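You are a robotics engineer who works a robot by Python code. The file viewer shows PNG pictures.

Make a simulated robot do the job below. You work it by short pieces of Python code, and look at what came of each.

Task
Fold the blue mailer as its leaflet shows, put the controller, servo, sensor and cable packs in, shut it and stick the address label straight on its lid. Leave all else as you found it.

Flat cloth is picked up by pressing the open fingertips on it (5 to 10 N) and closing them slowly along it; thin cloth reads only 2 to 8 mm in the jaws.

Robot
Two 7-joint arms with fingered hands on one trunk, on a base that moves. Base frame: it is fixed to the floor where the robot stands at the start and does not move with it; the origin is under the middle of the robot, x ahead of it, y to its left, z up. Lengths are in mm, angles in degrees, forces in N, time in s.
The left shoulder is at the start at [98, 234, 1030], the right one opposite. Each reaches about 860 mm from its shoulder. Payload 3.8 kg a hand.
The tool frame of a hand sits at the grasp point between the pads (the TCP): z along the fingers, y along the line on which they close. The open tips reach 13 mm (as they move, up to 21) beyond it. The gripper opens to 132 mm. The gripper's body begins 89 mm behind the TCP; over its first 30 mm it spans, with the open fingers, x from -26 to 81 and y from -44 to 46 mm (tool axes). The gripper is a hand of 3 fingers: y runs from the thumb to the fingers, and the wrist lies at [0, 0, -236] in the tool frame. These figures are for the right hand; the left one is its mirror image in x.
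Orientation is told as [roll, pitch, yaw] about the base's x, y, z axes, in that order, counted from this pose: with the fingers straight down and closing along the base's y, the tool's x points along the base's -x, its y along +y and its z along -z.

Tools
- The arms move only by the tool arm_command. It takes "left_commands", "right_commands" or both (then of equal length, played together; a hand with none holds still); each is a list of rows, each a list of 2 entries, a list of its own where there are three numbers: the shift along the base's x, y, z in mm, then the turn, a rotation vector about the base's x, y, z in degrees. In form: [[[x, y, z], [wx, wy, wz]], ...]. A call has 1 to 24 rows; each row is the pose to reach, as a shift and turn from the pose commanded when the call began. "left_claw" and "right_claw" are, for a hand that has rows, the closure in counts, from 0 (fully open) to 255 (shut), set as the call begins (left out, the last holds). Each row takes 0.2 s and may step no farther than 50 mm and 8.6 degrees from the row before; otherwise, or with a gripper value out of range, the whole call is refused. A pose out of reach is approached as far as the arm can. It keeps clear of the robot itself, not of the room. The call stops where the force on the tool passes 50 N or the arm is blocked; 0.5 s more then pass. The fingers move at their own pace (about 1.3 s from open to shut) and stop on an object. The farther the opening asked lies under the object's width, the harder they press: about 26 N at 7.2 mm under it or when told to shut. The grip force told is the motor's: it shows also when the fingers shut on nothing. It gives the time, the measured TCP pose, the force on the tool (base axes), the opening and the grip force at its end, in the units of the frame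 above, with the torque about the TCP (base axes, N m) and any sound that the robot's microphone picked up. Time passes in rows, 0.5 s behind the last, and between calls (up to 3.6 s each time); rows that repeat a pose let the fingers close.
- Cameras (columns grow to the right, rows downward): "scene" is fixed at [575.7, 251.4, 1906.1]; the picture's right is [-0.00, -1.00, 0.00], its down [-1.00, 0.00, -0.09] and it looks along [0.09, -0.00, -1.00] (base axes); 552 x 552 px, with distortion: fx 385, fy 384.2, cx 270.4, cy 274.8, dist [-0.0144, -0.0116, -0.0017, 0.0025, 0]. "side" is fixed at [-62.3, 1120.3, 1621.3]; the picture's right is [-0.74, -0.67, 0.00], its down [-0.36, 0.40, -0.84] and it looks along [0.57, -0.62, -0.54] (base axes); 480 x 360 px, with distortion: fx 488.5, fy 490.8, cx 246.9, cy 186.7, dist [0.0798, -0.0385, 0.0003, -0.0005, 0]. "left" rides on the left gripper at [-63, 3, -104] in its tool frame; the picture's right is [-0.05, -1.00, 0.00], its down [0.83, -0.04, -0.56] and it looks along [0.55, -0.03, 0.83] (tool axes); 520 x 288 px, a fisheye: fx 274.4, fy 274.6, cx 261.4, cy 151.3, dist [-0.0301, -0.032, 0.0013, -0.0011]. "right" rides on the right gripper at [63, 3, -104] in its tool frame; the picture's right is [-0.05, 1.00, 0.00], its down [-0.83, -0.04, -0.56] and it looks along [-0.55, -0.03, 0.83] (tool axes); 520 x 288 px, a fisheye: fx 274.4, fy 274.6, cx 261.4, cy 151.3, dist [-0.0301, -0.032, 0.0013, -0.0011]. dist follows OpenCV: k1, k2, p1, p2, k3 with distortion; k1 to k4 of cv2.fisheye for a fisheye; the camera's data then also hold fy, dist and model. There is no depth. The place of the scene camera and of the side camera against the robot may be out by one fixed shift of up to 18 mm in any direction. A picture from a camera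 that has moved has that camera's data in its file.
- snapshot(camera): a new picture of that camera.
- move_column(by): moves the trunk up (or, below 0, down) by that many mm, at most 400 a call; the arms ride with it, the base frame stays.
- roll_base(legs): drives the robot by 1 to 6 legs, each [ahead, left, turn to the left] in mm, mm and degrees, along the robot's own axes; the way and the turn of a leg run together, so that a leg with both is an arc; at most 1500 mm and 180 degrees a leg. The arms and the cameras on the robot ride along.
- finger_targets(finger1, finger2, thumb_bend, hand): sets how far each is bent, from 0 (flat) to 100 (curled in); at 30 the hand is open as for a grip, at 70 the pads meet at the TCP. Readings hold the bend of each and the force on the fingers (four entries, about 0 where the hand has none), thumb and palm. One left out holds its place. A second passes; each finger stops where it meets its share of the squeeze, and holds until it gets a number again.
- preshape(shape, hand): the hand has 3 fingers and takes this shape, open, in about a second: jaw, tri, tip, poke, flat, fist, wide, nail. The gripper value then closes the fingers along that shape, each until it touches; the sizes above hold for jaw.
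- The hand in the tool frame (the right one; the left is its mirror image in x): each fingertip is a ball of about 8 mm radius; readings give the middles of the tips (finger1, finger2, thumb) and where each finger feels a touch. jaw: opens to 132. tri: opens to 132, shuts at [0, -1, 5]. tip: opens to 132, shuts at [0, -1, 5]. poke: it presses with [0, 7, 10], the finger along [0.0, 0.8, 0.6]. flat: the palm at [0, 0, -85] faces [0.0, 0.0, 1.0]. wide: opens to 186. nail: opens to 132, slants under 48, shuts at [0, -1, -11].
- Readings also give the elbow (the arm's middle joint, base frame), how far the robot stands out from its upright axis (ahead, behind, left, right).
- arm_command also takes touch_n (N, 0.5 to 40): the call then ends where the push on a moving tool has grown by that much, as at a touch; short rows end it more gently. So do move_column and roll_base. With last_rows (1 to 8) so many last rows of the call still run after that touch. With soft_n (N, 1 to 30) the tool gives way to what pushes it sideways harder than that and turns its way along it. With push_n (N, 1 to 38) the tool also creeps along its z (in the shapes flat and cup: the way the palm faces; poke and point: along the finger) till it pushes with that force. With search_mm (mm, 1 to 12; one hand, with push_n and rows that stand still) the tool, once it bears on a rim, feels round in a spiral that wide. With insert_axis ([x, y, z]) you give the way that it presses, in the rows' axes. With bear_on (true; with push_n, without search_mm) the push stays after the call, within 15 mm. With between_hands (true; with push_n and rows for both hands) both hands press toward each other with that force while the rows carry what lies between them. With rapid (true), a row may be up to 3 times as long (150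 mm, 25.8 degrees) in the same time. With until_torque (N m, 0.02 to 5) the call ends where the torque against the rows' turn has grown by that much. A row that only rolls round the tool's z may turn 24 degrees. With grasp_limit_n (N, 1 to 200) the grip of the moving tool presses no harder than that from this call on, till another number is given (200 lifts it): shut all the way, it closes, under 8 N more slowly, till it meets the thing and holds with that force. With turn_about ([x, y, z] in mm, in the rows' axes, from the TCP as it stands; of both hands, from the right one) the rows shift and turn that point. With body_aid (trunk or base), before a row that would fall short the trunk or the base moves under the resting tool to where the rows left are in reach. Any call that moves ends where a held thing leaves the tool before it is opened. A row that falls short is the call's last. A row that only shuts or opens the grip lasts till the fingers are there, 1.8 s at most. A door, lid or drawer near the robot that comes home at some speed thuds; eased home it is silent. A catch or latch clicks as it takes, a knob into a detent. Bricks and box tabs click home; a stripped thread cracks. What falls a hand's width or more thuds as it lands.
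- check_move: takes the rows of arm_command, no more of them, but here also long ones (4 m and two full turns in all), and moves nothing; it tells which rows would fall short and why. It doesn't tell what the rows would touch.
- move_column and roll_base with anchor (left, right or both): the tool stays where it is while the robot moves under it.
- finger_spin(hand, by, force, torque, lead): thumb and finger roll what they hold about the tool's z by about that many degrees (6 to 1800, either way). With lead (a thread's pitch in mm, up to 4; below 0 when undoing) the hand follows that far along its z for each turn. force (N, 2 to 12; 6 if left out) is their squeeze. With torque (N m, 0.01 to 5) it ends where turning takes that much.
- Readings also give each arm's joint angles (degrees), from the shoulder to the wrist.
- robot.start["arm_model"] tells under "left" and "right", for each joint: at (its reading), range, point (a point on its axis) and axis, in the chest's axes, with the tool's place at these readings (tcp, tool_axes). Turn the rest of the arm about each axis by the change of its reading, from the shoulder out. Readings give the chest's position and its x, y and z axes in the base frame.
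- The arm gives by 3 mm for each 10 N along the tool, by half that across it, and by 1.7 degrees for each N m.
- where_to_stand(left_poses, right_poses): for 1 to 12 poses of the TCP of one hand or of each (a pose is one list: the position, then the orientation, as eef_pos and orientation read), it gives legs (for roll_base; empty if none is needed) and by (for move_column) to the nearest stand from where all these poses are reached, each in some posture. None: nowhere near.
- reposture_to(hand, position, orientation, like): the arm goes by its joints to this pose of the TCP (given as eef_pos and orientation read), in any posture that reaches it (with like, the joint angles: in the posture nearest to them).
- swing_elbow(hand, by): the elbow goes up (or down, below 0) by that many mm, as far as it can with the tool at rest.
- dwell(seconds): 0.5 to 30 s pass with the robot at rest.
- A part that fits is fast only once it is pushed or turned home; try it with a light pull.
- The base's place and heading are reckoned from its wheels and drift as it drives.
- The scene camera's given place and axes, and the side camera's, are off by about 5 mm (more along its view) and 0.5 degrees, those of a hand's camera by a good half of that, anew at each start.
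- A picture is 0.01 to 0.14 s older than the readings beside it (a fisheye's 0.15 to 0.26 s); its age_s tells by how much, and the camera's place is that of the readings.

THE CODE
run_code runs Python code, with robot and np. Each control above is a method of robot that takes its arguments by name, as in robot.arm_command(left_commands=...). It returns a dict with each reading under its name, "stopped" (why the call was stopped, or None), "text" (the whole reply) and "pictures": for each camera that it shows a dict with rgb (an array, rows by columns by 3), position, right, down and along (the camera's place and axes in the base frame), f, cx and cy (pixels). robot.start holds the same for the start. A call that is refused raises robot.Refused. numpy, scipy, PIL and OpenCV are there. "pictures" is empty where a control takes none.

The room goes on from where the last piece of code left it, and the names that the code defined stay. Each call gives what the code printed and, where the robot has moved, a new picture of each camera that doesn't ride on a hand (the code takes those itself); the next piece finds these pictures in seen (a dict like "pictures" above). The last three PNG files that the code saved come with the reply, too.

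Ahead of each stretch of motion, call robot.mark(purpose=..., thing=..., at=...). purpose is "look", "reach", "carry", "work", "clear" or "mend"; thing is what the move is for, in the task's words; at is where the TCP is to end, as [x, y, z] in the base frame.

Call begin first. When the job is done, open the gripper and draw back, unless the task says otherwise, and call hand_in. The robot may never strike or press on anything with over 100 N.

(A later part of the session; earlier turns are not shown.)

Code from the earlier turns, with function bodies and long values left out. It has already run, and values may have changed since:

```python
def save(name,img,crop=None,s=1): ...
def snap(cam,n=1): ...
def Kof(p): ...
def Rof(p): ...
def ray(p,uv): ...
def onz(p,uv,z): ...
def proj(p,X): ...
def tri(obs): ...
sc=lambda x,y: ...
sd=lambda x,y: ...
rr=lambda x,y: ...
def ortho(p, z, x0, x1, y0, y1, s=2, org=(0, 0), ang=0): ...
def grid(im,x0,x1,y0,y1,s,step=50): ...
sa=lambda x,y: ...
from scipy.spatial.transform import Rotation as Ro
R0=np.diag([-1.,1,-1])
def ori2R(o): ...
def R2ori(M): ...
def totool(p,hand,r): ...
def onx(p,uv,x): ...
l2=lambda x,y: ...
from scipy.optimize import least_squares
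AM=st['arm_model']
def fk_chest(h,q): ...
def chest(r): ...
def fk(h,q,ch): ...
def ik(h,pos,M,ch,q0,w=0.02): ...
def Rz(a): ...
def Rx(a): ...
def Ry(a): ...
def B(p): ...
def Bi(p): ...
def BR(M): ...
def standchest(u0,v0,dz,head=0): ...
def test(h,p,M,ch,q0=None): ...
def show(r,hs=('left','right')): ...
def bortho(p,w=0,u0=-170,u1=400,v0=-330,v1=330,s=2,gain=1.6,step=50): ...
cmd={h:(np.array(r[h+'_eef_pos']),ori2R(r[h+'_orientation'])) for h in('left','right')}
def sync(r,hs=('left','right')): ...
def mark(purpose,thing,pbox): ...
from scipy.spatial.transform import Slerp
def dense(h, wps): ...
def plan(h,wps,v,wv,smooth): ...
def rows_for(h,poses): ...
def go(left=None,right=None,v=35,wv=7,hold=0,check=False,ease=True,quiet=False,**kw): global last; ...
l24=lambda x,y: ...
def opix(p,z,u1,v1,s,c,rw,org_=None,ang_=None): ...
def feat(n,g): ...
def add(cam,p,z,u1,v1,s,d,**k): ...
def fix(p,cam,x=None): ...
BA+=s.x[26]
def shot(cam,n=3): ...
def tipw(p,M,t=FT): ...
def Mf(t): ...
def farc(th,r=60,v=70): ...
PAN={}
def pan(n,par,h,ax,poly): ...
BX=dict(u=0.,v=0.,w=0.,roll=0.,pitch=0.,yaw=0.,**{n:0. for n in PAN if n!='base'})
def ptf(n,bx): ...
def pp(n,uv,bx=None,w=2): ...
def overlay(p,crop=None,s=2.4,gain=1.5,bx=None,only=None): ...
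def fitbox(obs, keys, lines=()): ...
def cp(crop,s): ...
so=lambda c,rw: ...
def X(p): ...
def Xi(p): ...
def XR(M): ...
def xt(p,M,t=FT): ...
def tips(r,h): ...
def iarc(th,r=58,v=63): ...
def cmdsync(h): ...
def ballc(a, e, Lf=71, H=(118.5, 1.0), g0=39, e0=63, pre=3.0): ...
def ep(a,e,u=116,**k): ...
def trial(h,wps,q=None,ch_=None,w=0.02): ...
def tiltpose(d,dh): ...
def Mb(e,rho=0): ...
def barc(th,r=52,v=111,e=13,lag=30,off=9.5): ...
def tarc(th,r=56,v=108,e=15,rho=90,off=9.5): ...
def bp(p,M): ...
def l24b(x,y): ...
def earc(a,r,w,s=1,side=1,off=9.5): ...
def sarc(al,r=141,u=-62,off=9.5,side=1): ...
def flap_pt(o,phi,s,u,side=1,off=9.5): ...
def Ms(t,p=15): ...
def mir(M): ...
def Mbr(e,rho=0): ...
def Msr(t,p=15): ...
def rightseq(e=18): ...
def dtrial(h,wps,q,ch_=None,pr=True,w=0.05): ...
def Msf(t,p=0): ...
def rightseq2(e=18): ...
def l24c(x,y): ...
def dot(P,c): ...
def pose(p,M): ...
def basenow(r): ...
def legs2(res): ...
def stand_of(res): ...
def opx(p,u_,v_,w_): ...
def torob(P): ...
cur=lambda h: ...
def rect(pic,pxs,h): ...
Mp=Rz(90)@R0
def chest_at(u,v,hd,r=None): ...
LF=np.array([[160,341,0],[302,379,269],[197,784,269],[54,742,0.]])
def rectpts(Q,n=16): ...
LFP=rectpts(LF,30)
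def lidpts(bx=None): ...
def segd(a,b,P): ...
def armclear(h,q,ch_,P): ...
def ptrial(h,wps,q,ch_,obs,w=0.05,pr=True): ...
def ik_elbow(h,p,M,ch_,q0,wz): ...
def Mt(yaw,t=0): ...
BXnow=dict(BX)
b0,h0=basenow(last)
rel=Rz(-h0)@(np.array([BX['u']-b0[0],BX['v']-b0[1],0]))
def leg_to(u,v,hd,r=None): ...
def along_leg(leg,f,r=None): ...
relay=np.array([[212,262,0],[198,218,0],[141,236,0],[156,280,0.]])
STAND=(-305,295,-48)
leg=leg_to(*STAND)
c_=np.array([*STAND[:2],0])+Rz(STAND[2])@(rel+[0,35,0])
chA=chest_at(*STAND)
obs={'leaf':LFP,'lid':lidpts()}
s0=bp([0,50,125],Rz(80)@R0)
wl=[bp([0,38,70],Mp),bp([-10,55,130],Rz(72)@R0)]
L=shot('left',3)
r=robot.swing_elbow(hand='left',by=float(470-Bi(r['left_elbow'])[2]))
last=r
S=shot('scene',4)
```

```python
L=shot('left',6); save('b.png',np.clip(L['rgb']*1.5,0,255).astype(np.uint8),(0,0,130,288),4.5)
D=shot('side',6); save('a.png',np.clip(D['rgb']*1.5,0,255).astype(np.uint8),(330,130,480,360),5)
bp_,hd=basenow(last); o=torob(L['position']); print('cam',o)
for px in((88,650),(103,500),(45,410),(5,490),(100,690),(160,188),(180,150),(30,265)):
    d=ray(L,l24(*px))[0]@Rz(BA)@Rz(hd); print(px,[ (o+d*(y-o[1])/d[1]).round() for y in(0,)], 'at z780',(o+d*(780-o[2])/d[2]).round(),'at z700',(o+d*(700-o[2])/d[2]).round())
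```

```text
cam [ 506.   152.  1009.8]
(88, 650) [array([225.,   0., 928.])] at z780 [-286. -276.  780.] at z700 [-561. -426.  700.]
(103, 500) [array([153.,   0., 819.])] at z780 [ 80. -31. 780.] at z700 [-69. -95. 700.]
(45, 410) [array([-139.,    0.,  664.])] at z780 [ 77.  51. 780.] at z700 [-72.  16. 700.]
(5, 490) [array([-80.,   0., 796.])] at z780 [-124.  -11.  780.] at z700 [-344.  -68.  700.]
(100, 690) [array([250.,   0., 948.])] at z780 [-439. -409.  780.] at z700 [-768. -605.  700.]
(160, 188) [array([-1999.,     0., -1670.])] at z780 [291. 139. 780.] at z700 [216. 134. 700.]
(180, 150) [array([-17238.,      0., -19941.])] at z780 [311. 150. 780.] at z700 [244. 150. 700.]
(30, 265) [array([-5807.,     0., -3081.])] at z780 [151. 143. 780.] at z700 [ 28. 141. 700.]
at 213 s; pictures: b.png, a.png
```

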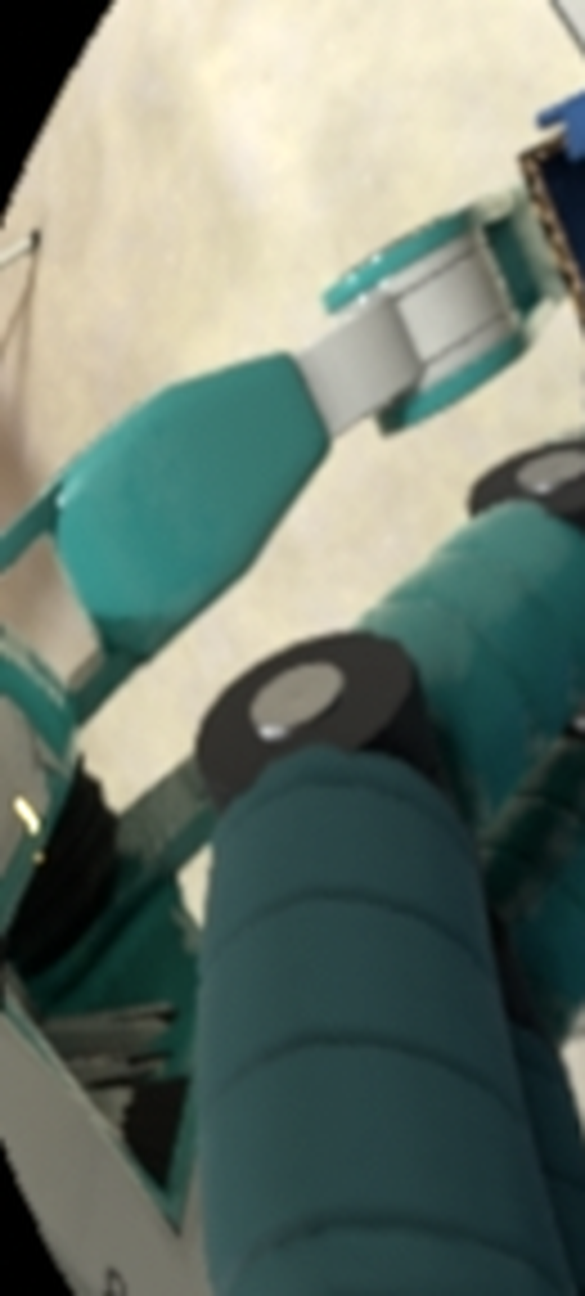

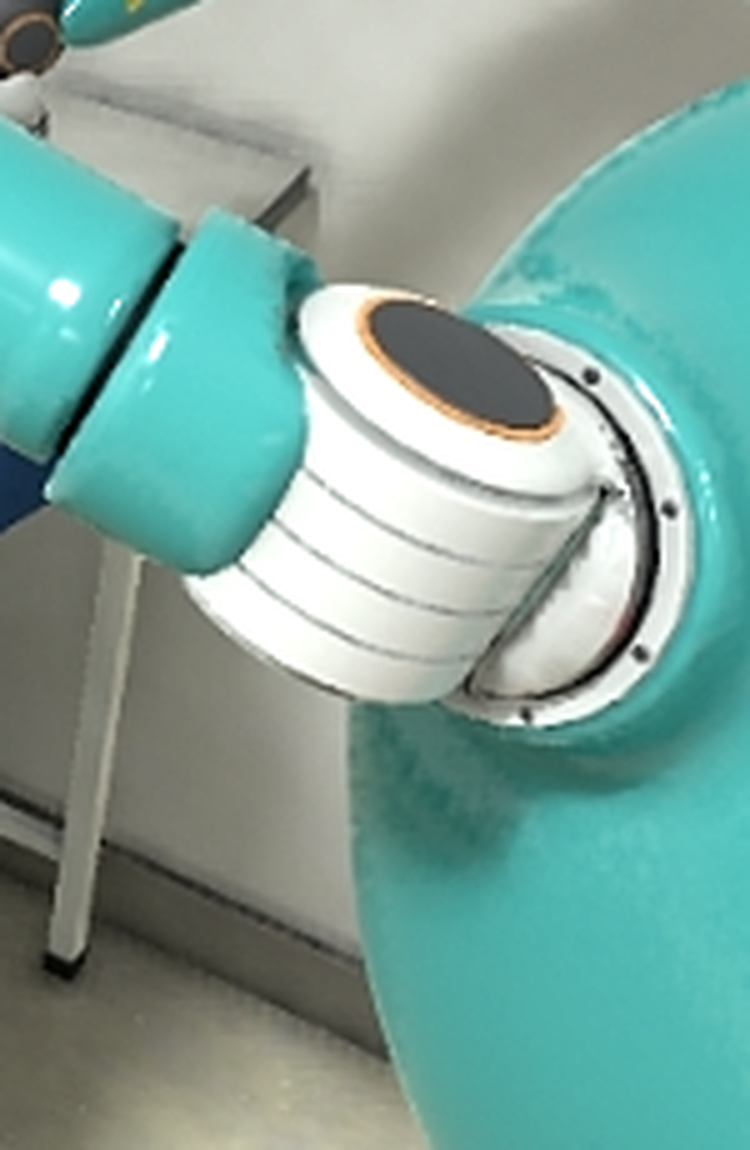

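```python
leg=leg_to(*STAND); print(leg)
prr=Xi(Bi(last['right_eef_pos'])); 
mark('carry','blue mailer',np.array([65,-53,0])+Rz(-45.2)@prr)
r=robot.roll_base(legs=[leg]); last=r; sync(r); show(r); print(basenow(r)); print([l for l in r['text'].split('\n') if not l.startswith(('left_','right_'))])
yw=r['right_orientation'][2]-BA; c_=Bi(r['right_eef_pos'])-Rz(yw)@prr; BX.update(u=c_[0],v=c_[1],yaw=yw); print(BX)
S=shot('scene',4); L=shot('left',3); Rr=shot('right',3)
save('a.png',overlay(S,(240,170,460,350),6,1.3)); save('b.png',np.vstack([overlay(L,gain=1.6,only=['base','front']),overlay(Rr,gain=1.6,only=['base'])]))
```

```text
[210.9, 171.1, -31.8]
t 215.9 stopped: None
left box [ 96.8  -4.1 130.9] ori [-0.1, -0.2, 33.0] F [-0.2  0.5 -0.4] open 63.3 ff [0.1, 0.1, 0.0, 0.1, 0.1, 0.0]
   q [120.4, 50.6, -101.2, 98.2, -73.9, 69.4, 51.8] elbow [191.3 264.5 464.1] bend [51.0, 51.0, 51.0] tips [[-12.2, 39.5, 5.6], [12.1, 40.0, 4.8], [-0.1, -41.1, 4.2]]
right box [ -19.  -131.1   31.2] ori [0.1, 0.4, -38.8] F [0.  0.3 3.1] open 13.3 ff [9.6, 9.6, 0.1, 0.0, 19.3, 0.0]
   q [102.0, 43.6, -91.3, 89.5, -88.4, 71.1, 154.7] elbow [-291.6 -196.7  364.1] bend [70.0, 70.0, 67.0] tips [[12.0, 9.0, 1.6], [-11.6, 10.0, 2.9], [-0.4, -11.1, 1.3]]
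right_touch [[11.0, 4.0, 1.7], [-12.5, 4.9, 2.8], [0.0, -5.4, 2.1]]
(array([-300.8,  300.5]), np.float64(-48.06904977664474))
['t: 215.9', 'trunk travel left (down, up): [-434.0, 47.0]', 'robot x, y, heading: [337.7, 359.9, -41.7]', 'stands out: [565.0, 280.0, 412.0, 402.0]', 'chest position: [352.6, 347.4, 1138.2]', 'chest axes: [[0.7105, -0.6292, -0.3151], [0.663, 0.7486, 0.0], [0.2358, -0.2089, 0.9491]]']
{'u': np.float64(64.31393167110377), 'v': np.float64(-49.13245884859931), 'w': 0, 'roll': 0, 'pitch': 0, 'yaw': np.float64(-45.169049776644734), 'front': 84, 'back': 83.5, 'lid': 2.5, 'tuck': 0.0, 'feL': 90, 'beL': 89, 'outL': 90, 'rimL': 90, 'inL': 90, 'lfL': 0.0, 'feR': 91, 'beR': 92, 'outR': 90, 'rimR': 90, 'inR': 90, 'lfR': 0.0}
at 216 s; pictures: scene, side, a.png, b.png
```

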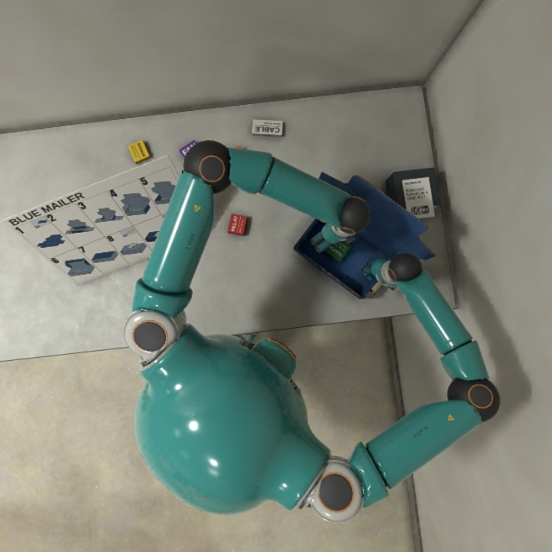

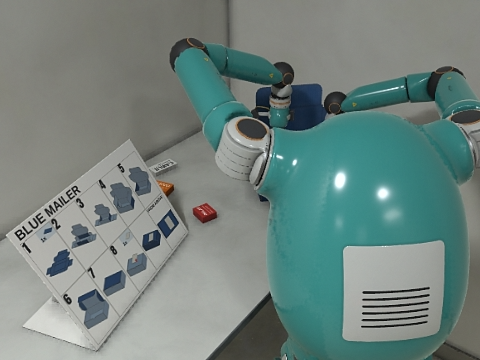

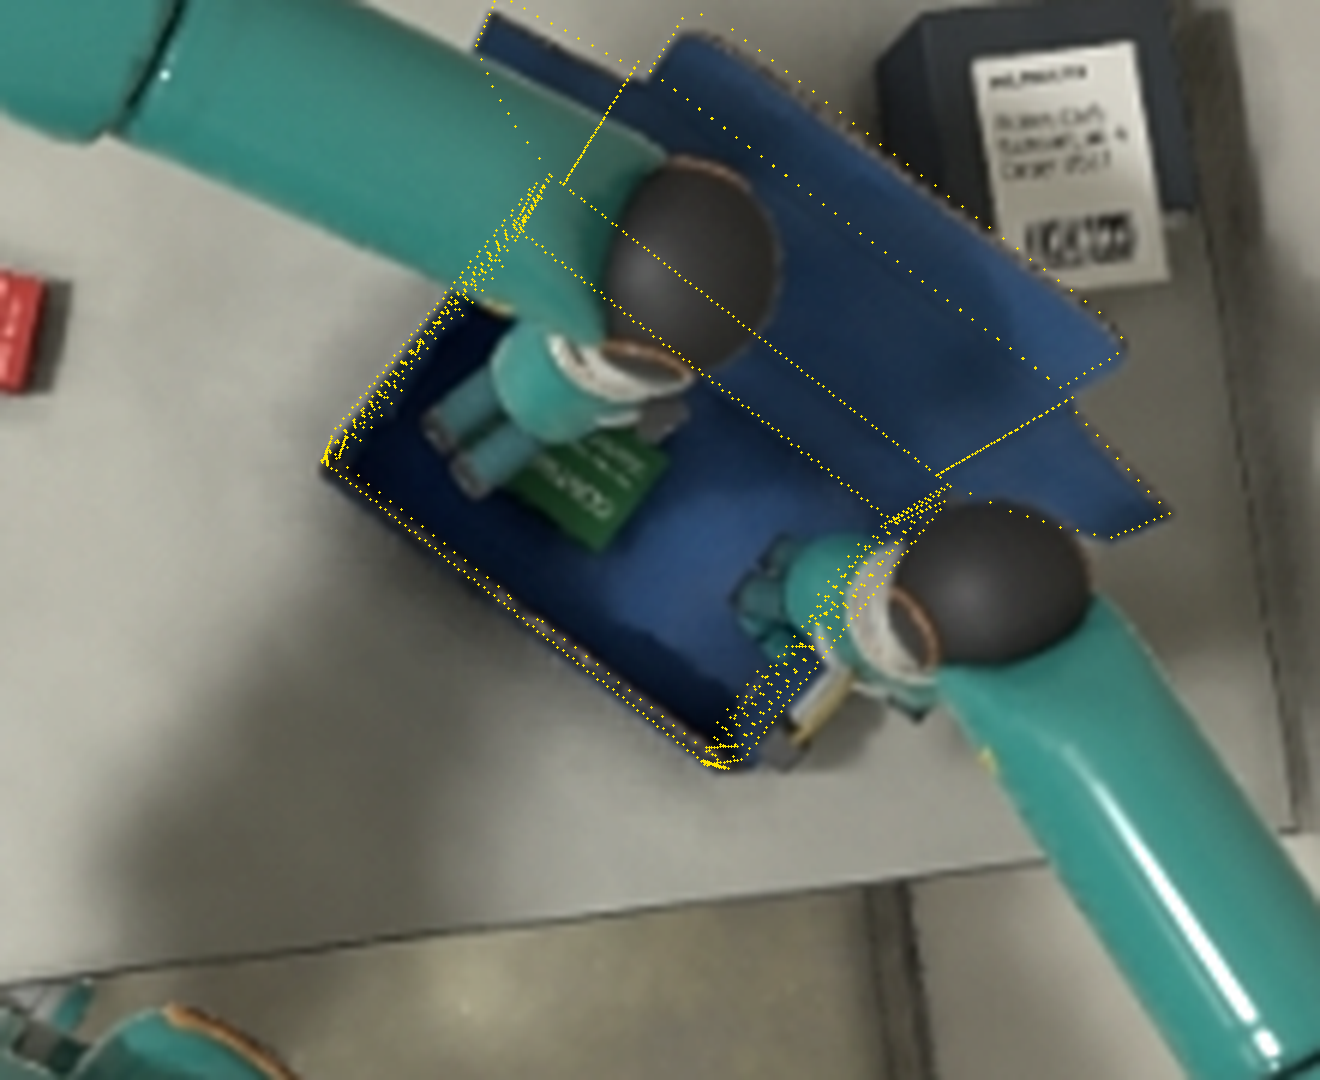

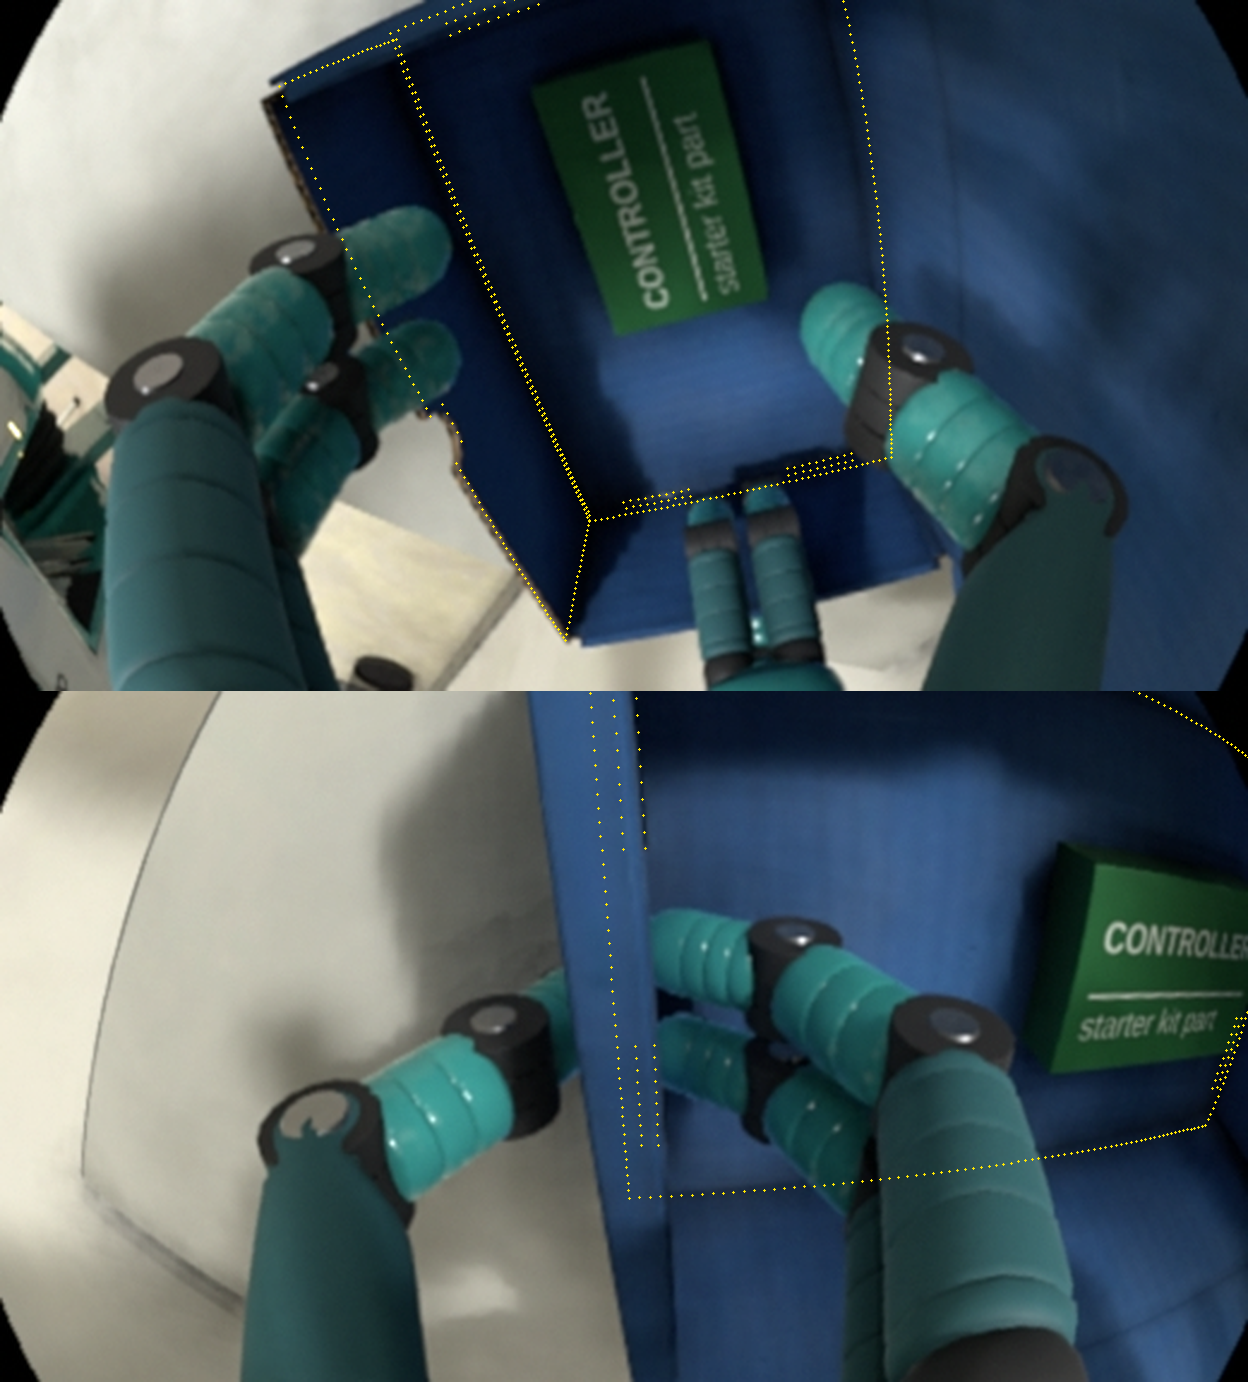

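```python
fitbox([(L,'front',(-151.6,118),l24(264,100)),(L,'front',(-151.6,-118),l24(567,641)),(L,'base',(-77,-113),l24(590,519))],['u','v','yaw'])
ch=chest(last); obs={'leaf':LFP,'lid':lidpts()}
over=[(np.array([190,170,122.]),Mt(22,0))]
wl=over+[(np.array([340,222,95.]),Mt(15)),(np.array([376,230,72.]),Mt(14))]
ptrial('left',[cur('left')]+wl+[(np.array([376,230,15.]),Mt(14))],last['left_joint angles'],ch,obs)
mark('reach','servo pack',wl[-1][0])
r=go(left=wl,v=36); print('leaflet clearance',armclear('left',r['left_joint angles'],chest(r),LFP))
L=shot('left',4); S=shot('scene',4); save('b.png',L['rgb'],None,2.4)
```

```text
{'u': 63.1, 'v': -47.0, 'yaw': -43.5} res [ 0.1  0.2  0.6  0.5 -1.2 -3. ]
[ 97.  -4. 131.] [ 120.   50. -101.   98.  -74.   69.   52.] 0.0 wr [ 96.  -4. 367.] el [190. 262. 465.] {'leaf': 194, 'lid': 54}
[190. 170. 122.] [ 118.   84. -107.  119.  -81.   68.   35.] 0.0 wr [190. 170. 358.] el [224. 446. 467.] {'leaf': 130, 'lid': 62}
[340. 222.  95.] [ 110.   88. -109.   95.  -75.   66.   -3.] 0.0 wr [340. 222. 331.] el [226. 474. 445.] {'leaf': 78, 'lid': 120}
[376. 230.  72.] [ 105.   85. -108.   85.  -72.   64.  -12.] 0.0 wr [376. 230. 308.] el [231. 461. 431.] {'leaf': 64, 'lid': 200}
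[376. 230.  15.] [  99.   81. -110.   82.  -73.   57.  -12.] 0.0 wr [376. 230. 251.] el [238. 445. 407.] {'leaf': 31, 'lid': 199}
t 219.0 stopped: None
left box [376.5 229.5  71. ] ori [0.1, 0.1, 20.5] F [-1.   0.3  0.3] open 63.3 ff [0.0, 0.1, 0.1, 0.0, 0.0, 0.1]
   q [101.6, 84.5, -105.1, 84.4, -73.1, 64.4, -12.3] elbow [230.3 460.9 426.8] bend [51.0, 51.0, 51.0] tips [[-12.2, 39.5, 5.6], [12.1, 40.0, 4.8], [-0.1, -41.1, 4.2]]
right_touch [[11.0, 4.0, 2.2], [-12.2, 5.2, 2.8], [-0.1, -4.7, 1.5]]
leaflet clearance 61.65982433420312
at 219 s; pictures: scene, side, b.png
```

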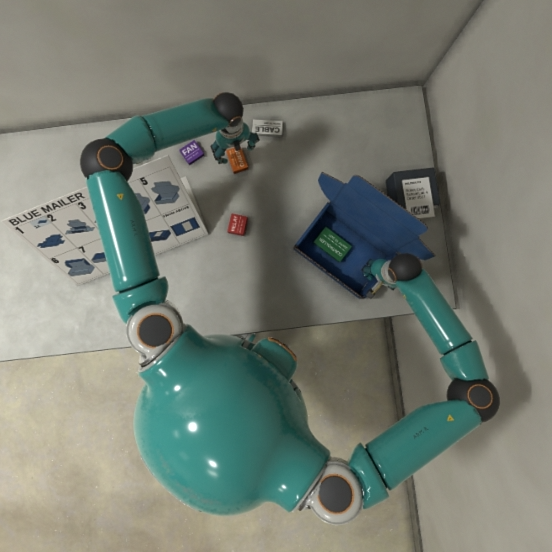

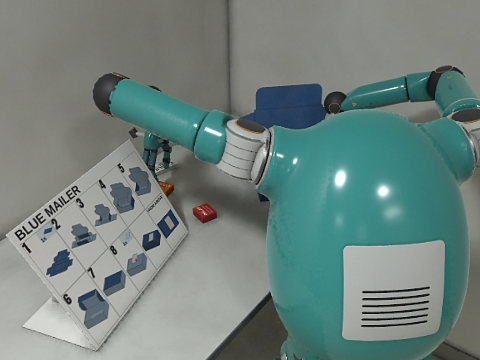

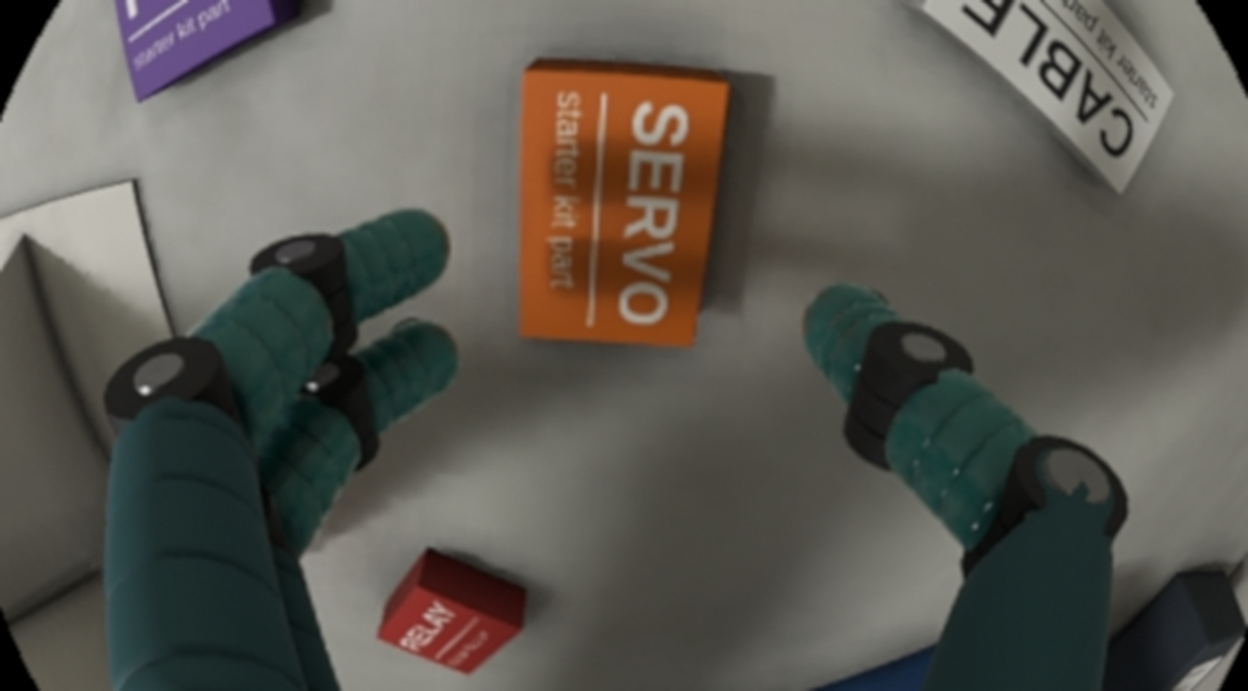

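```python
def hgt(pic,top,bot):
    b=onz(pic,[l24(*bot)],779); d=ray(pic,l24(*top))[0]; o=pic['position']; t=((b-o)[:2]@d[:2])/(d[:2]@d[:2]); return (o+t*d)[2]-780
print(hgt(L,(526,73),(537,59)),hgt(L,(729,84),(719,69)))
for h in(20,24,28): c_=rect(L,[(526,73),(729,84),(692,346),(521,336)],h)
print('relay',Bi(onz(L,[l24(378,636),l24(468,673)],780+22)))
```

```text
20.704150274271 20.247361704151785
h 20 centre [376.2 231.3  20. ] side01 45.6 -76.5 side03 69.9 -167.5
h 24 centre [377.8 231.7  24. ] side01 44.4 -76.5 side03 68.0 -167.5
h 28 centre [379.3 232.1  28. ] side01 43.1 -76.5 side03 66.1 -167.5
relay [[164.6 280.3  22. ]
 [150.1 236.8  22. ]]
at 219 s; pictures: none, as the robot has not moved
```

```python
srv=np.array([376.5,231.4,16]); Msv=Mt(13)
pr_=Xi(Bi(cmd['right'][0])); Mr0=Rz(-BX['yaw'])@Rz(-BA)@cmd['right'][1]
mark('reach','servo pack',srv)
r=go(left=[(srv,Msv)],right=[bp(pr_+[0,0,6],Mr0)],v=17,right_claw=178); print('leaflet clearance',armclear('left',r['left_joint angles'],chest(r),LFP))
if not r['stopped'] and r['right_opening']>30:
    r=go(left=[(srv,Msv)],right=[bp(pr_+[0,0,70],Mr0),bp([-25,-175,135],Rz(20)@Mr0)],v=24,left_claw=255,grasp_limit_n=12)
L=shot('left',2); save('b.png',L['rgb'],None,2.4); S=shot('scene',4); save('a.png',overlay(S,(240,170,460,350),6,1.3))
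```

```text
t 220.9 stopped: None
left box [378.5 231.   16.4] ori [-0.1, 0.1, 19.5] F [-0.3  0.2  0.5] open 63.3 ff [0.0, 0.0, 0.0, 0.1, 0.1, 0.0]
   q [97.4, 81.3, -107.5, 82.1, -73.0, 57.5, -13.8] elbow [237.2 449.3 402.2] bend [51.0, 51.0, 51.0] tips [[-12.2, 39.5, 5.6], [12.1, 40.0, 4.8], [-0.1, -41.1, 4.2]]
right box [ -19.2 -130.7   37.1] ori [0.0, 0.3, -38.9] F [-0.4  0.9  0.6] open 40.0 ff [0.0, 0.1, 0.0, 0.0, 0.0, 0.0]
   q [102.2, 43.9, -91.0, 90.0, -88.1, 71.6, 154.8] elbow [-295.8 -201.2  366.1] bend [58.0, 59.0, 58.0] tips [[11.7, 26.8, 5.2], [-12.0, 25.9, 5.0], [0.2, -28.0, 3.4]]
leaflet clearance 29.74392548913586
t 222.7 stopped: None
left box [378.4 231.1  16.3] ori [-0.1, 0.1, 19.5] F [0.1 0.8 0. ] open 41.2 ff [5.5, 5.6, 0.0, 0.0, 11.3, 0.0]
   q [97.4, 81.3, -107.5, 82.1, -73.0, 57.5, -13.8] elbow [237.2 449.3 402.2] bend [57.0, 57.0, 57.0] tips [[-12.0, 28.8, 5.5], [12.4, 28.9, 5.3], [0.4, -29.5, 3.9]]
right box [ -76.6 -155.3  135. ] ori [0.0, 0.1, -19.0] F [-0.4  0.  -0.4] open 40.0 ff [0.0, 0.0, 0.1, 0.0, 0.0, 0.1]
   q [107.7, 58.9, -85.4, 102.5, -82.1, 79.7, 133.2] elbow [-365.3 -215.5  420.7] bend [58.0, 58.0, 58.0] tips [[11.9, 27.4, 5.2], [-12.0, 25.9, 5.0], [0.2, -28.0, 3.4]]
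left_touch [[-10.9, 22.9, 5.3], [11.7, 23.7, 4.7], [0.0, -22.9, 4.0]]
at 223 s; pictures: scene, side, b.png, a.png
```

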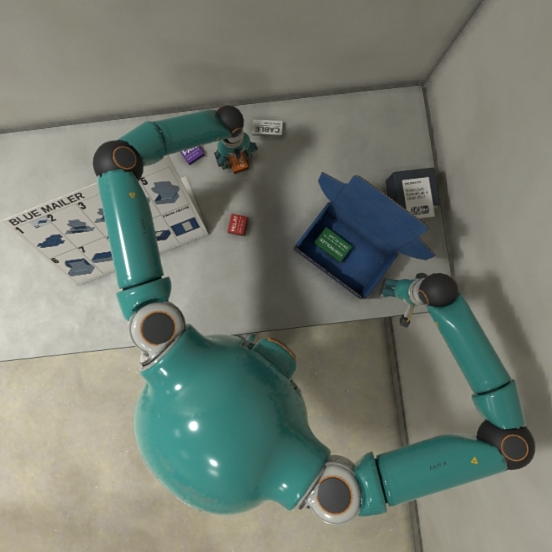

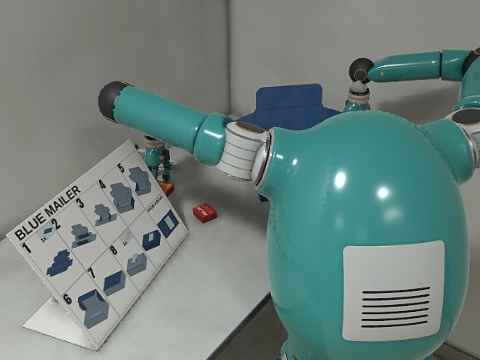

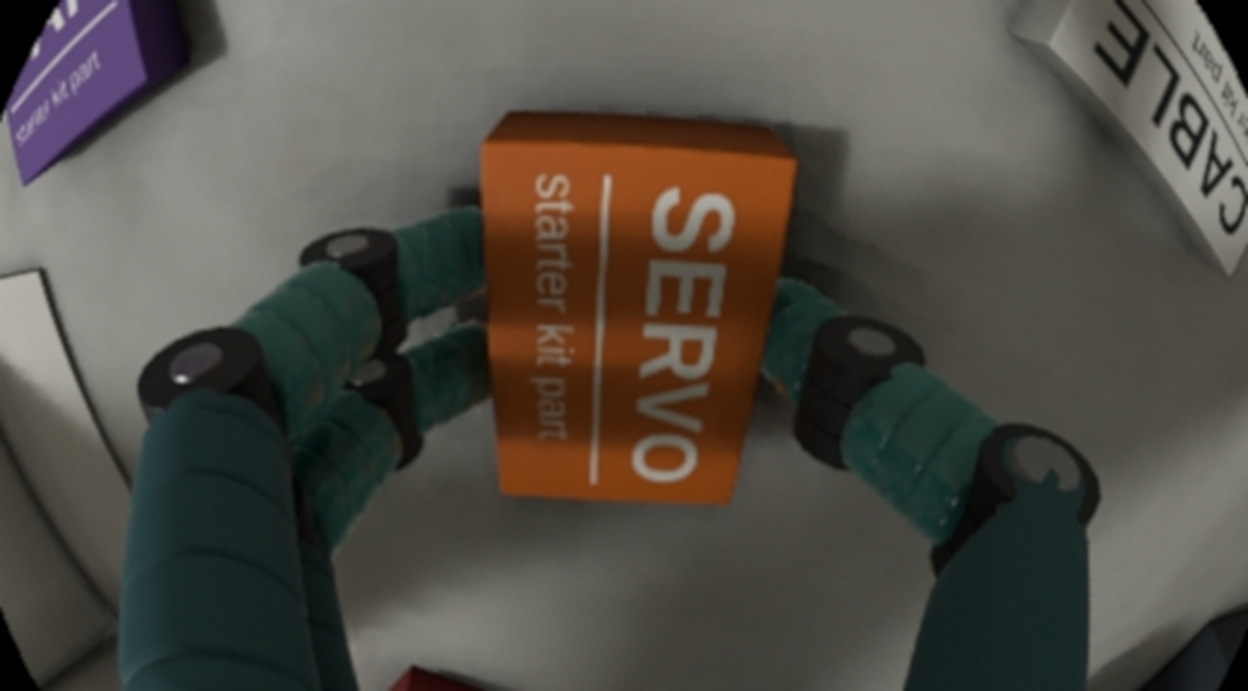

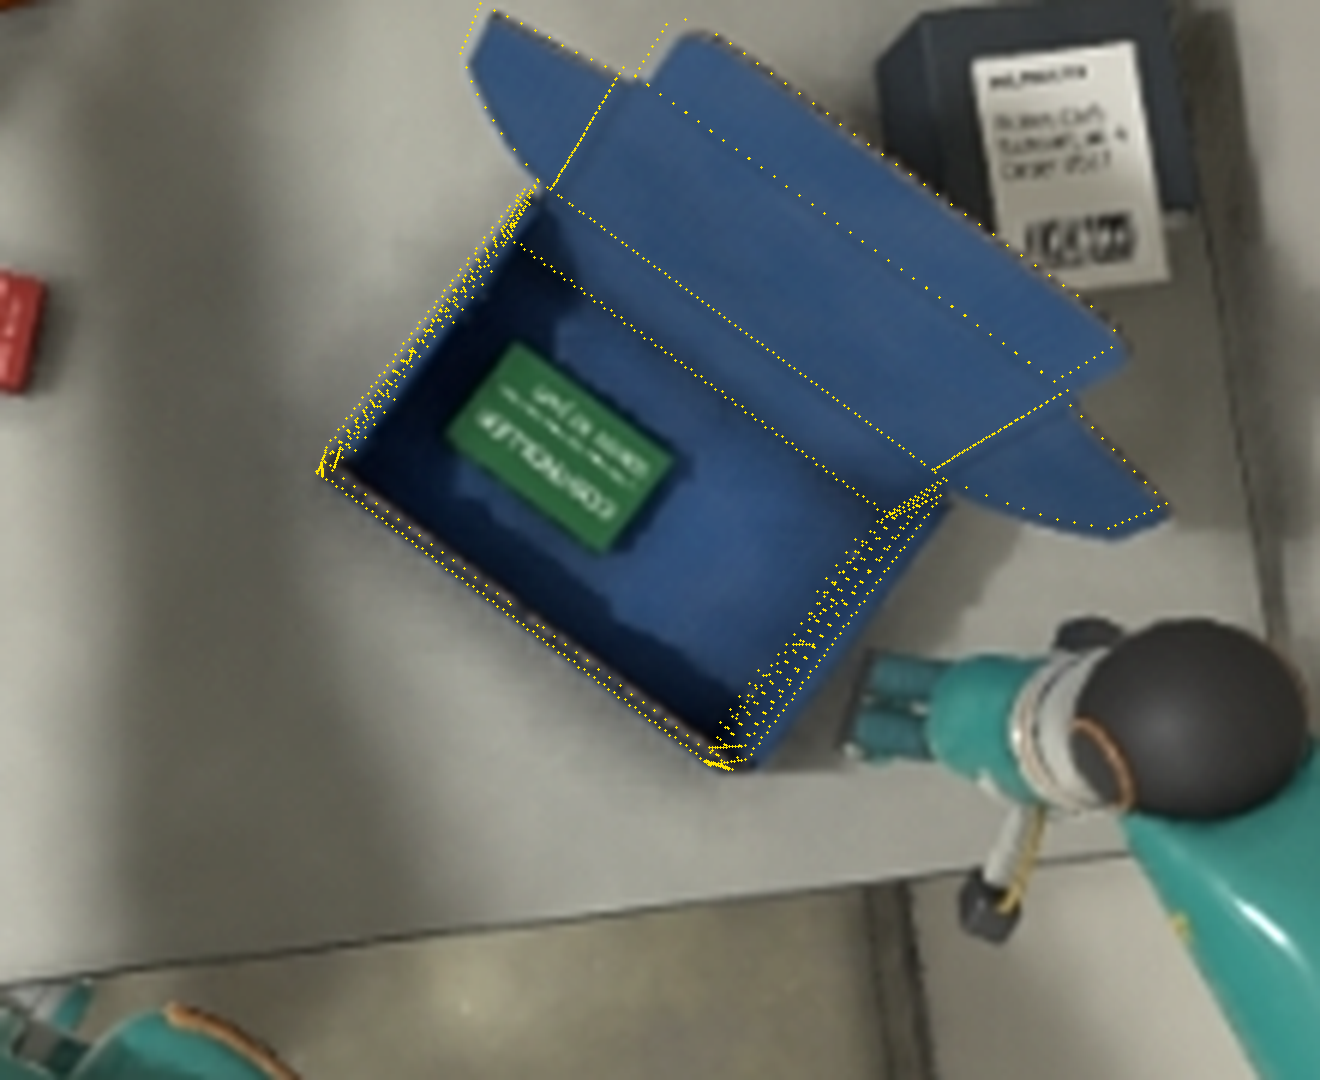

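```python
def Mq(side,psi,e):
    M=Mt(-psi,90-e); return M if side==1 else mir(M)
FM90=np.array([0,53.,5.])
def lfpt(al,a,s,r_,side,off=9.5):
    # fingertip centre against the outer face of a lid side flap; al = lid angle above shut, a = flap fold
    A=np.radians(al); a=np.radians(a); t=np.array([-np.cos(A),0,np.sin(A)]); n=np.array([-np.sin(A),0,-np.cos(A)]); y=np.array([0,side,0.])
    return np.array([78,0,75.5])+s*t+110*y+r_*(np.cos(a)*y+np.sin(a)*n)+off*(np.sin(a)*y-np.cos(a)*n)
wallp=np.array([[u_,-372,w_] for u_ in range(-600,400,25) for w_ in range(0,600,25)],float)
ch=chest(last)
for e in(10,30):
  for side,h in((1,'left'),(-1,'right')):
    path=[xt(lfpt(al,a,s_,r_,side),Mq(side,35,e),FM90) for al,a,s_,r_ in((94,0,100,55),(90,45,100,52),(85,93,105,40),(60,93,108,38),(38,93,110,35))]
    print(h,e)
    if side==-1: ptrial(h,[cur(h),bp([-40,-215,160],Rz(100)@R0),bp([-20,-200,175],Mq(-1,35,e+20))]+path,last[h+'_joint angles'],ch,{'wall':wallp})
    else:
        q=ik_elbow(h,*path[0],ch,[90,70,-80,110,-60,60,0],420); ptrial(h,path,q,ch,{'leaf':LFP})
```

```text
left 10
[192.   2. 175.] [  28.   56.  -21.  126. -164.   29.  -49.] 0.0 wr [146. 230. 217.] el [160. 525. 169.] {'leaf': -19}
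[151.  26. 176.] [  21.   50.  -16.  135. -164.   35.  -57.] 0.0 wr [104. 254. 217.] el [123. 540. 135.] {'leaf': -8}
[112.  13. 177.] [  20.   36.  -16.  138. -164.   44.  -69.] 0.1 wr [ 66. 241. 219.] el [ 73. 507.  83.] {'leaf': 17}
[ 84.  39. 151.] [  10.   28.  -15.  141. -164.   42.  -80.] 0.1 wr [ 38. 267. 192.] el [  8. 535.  62.] {'leaf': 55}
[ 69.  54. 116.] [   3.   25.  -16.  139. -164.   34.  -86.] 0.0 wr [ 23. 282. 157.] el [-32. 559.  60.] {'leaf': 83}
right 10
[ -77. -155.  135.] [108.  59. -85. 102. -82.  80. 133.] 0.0 wr [ -76. -155.  371.] el [-364. -218.  421.] {'wall': 95}
[-114. -175.  160.] [106.  67. -81. 107. -81.  83.  48.] 0.0 wr [-114. -175.  396.] el [-408. -223.  426.] {'wall': 89}
[ -89. -178.  175.] [  86.   92.  -85.  136. -164.   24.  -13.] 0.1 wr [-291. -148.  293.] el [-562. -199.  410.] {'wall': 90}
[  21. -178.  175.] [  44.   54.  -35.  119. -164.   27.  -47.] 0.2 wr [-209. -144.  217.] el [-505. -168.  182.] {'wall': 106}
[  -5. -138.  176.] [  35.   50.  -29.  129. -164.   33.  -53.] 0.0 wr [-235. -104.  217.] el [-524. -138.  148.] {'wall': 174}
[  6. -99. 177.] [  32.   38.  -27.  132. -164.   42.  -64.] 0.1 wr [-224.  -64.  219.] el [-497.  -93.   99.] {'wall': 219}
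[-22. -73. 151.] [  21.   31.  -24.  135. -164.   41.  -75.] 0.1 wr [-252.  -38.  192.] el [-524.  -34.   69.] {'wall': 266}
[-37. -58. 116.] [  13.   29.  -25.  134. -164.   35.  -82.] 0.0 wr [-267.  -24.  157.] el [-548.    6.   60.] {'wall': 280}
left 30
[192.   1. 177.] [  94.   85.  -91.  129. -164.   32.   -6.] 0.0 wr [152. 202. 295.] el [234. 465. 410.] {'leaf': 75}
[151.  25. 178.] [  84.   86.  -80.  138. -164.   41.   -8.] 0.1 wr [110. 225. 296.] el [233. 481. 390.] {'leaf': 68}
[112.  12. 179.] [  84.   79.  -78.  142. -164.   51.   -7.] 0.0 wr [ 71. 213. 297.] el [240. 448. 371.] {'leaf': 51}
[ 84.  38. 152.] [  29.   38.  -17.  144. -155.   74.  -65.] 4.6 wr [ 48. 236. 269.] el [109. 475. 100.] {'leaf': 2}
[ 69.  53. 118.] [  14.    9.   -7.  144. -159.   79.  -97.] 5.1 wr [ 33. 251. 233.] el [-56. 453.  31.] {'leaf': 122}
right 30
[ -77. -155.  135.] [108.  59. -85. 102. -82.  80. 133.] 0.0 wr [ -76. -155.  371.] el [-364. -218.  421.] {'wall': 95}
[-114. -175.  160.] [106.  67. -81. 107. -81.  83.  48.] 0.0 wr [-114. -175.  396.] el [-408. -223.  426.] {'wall': 89}
[ -89. -178.  175.] [ 100.   87.  -85.  130. -111.   40.  -51.] 0.0 wr [-239. -156.  356.] el [-524. -209.  432.] {'wall': 89}
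[  22. -179.  177.] [  84.   71.  -73.  121. -148.   34.  -29.] 0.0 wr [-181. -148.  295.] el [-463. -228.  353.] {'wall': 85}
[  -4. -138.  178.] [  80.   73.  -70.  131. -153.   41.  -23.] 0.0 wr [-207. -108.  296.] el [-477. -226.  346.] {'wall': 86}
[  7. -99. 179.] [  81.   67.  -70.  134. -156.   50.  -20.] 0.0 wr [-196.  -68.  297.] el [-447. -227.  330.] {'wall': 85}
[-21. -73. 152.] [  72.   65.  -68.  140. -164.   55.  -20.] 0.1 wr [-223.  -42.  271.] el [-462. -221.  294.] {'wall': 92}
[-36. -58. 118.] [  45.   53.  -46.  140. -164.   60.  -42.] 0.4 wr [-239.  -28.  236.] el [-497. -166.  176.] {'wall': 146}
at 223 s; pictures: none, as the robot has not moved
```

```python
BX['v']-=2; BX['u']-=1
wl=[(srv+[-10,0,55],Msv),(np.array([300,205,110.]),Mt(18)),(np.array([185,150,120.]),Mt(28)),bp([-2,60,120],Rz(85)@R0),bp([0,-40,105],Mp),bp([0,-49,60],Mp),bp([0,-49,20.3],Mp)]
ptrial('left',[cur('left')]+wl,last['left_joint angles'],chest(last),{'leaf':LFP,'lid':lidpts()}); go(left=wl,check=True,v=34)
mark('carry','servo pack',wl[-1][0])
r=go(left=wl,v=34)
L=shot('left',2); a=overlay(L,gain=1.8,only=['base'])
ok=not r['stopped'] and abs(r['left_wrist_force'][2])<8 and r['left_opening']>35
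if ok:
    mark('clear','servo pack',X([0,-49,120]))
    r=go(left=[bp([0,-49,20],Mp)],hold=1,left_claw=174,quiet=True); show(r,['left'])
L=shot('left',2); save('b.png',np.vstack([a,overlay(L,gain=1.8,only=['base'])]))
```

```text
[378. 231.  16.] [  97.   81. -107.   82.  -73.   58.  -14.] 0.0 wr [379. 232. 253.] el [237. 447. 405.] {'leaf': 30, 'lid': 204}
[366. 231.  71.] [ 104.   86. -106.   88.  -74.   64.  -11.] 0.0 wr [367. 231. 307.] el [230. 467. 430.] {'leaf': 60, 'lid': 198}
[300. 205. 110.] [ 110.   88. -105.  102.  -78.   68.    8.] 0.0 wr [300. 205. 346.] el [224. 475. 451.] {'leaf': 75, 'lid': 150}
[185. 150. 120.] [ 115.   80. -104.  117.  -81.   68.   43.] 0.0 wr [185. 150. 356.] el [227. 426. 462.] {'leaf': 104, 'lid': 104}
[102.  -4. 120.] [ 118.   50. -100.   97.  -76.   69.   66.] 0.0 wr [102.  -4. 356.] el [194. 263. 454.] {'leaf': 143, 'lid': 51}
[ 35. -78. 105.] [118.  33. -99.  83. -74.  70.  74.] 0.0 wr [ 35. -78. 341.] el [141. 185. 435.] {'leaf': 200, 'lid': 48}
[ 28. -84.  60.] [ 114.   30. -101.   80.  -76.   67.   75.] 0.0 wr [ 28. -85. 296.] el [134. 172. 408.] {'leaf': 236, 'lid': 48}
[ 28. -84.  20.] [ 111.   27. -102.   78.  -79.   64.   75.] 0.0 wr [ 28. -85. 257.] el [130. 166. 384.] {'leaf': 231, 'lid': 44}
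every row is in reach
left fingertips at the last pose, as now bent (base frame): [[692.0, 41.0, 795.0], [678.0, 22.0, 795.0], [731.0, -4.0, 796.0]]
t 227.1 stopped: None
left box [ 30.6 -84.5  21.6] ori [0.0, 0.3, 52.7] F [-0.3  0.4 -0.1] open 41.1 ff [5.5, 5.5, 0.0, 0.0, 11.0, 0.0]
   q [111.5, 27.2, -104.1, 77.9, -77.3, 62.0, 74.1] elbow [128.1 163.2 387.9] bend [57.0, 57.0, 57.0] tips [[-12.0, 28.8, 5.5], [12.4, 28.9, 5.3], [0.4, -29.5, 3.9]]
left_touch [[-11.7, 22.7, 4.5], [12.1, 23.2, 5.0], [-0.2, -23.1, 4.4]]
t 228.4 stopped: None
left box [ 30.  -84.7  21.5] ori [-0.1, 0.3, 52.6] F [ 0.6 -0.2  0. ] open 58.6 ff [0.0, 0.0, 0.1, 0.0, 0.1, 0.1]
   q [111.5, 27.1, -104.1, 77.9, -77.3, 62.0, 74.2] elbow [128.1 163.2 387.9] bend [52.0, 52.0, 52.0] tips [[-11.7, 37.5, 5.1], [12.2, 37.5, 4.7], [0.0, -38.6, 4.2]]
at 228 s; pictures: scene, side, b.png
```

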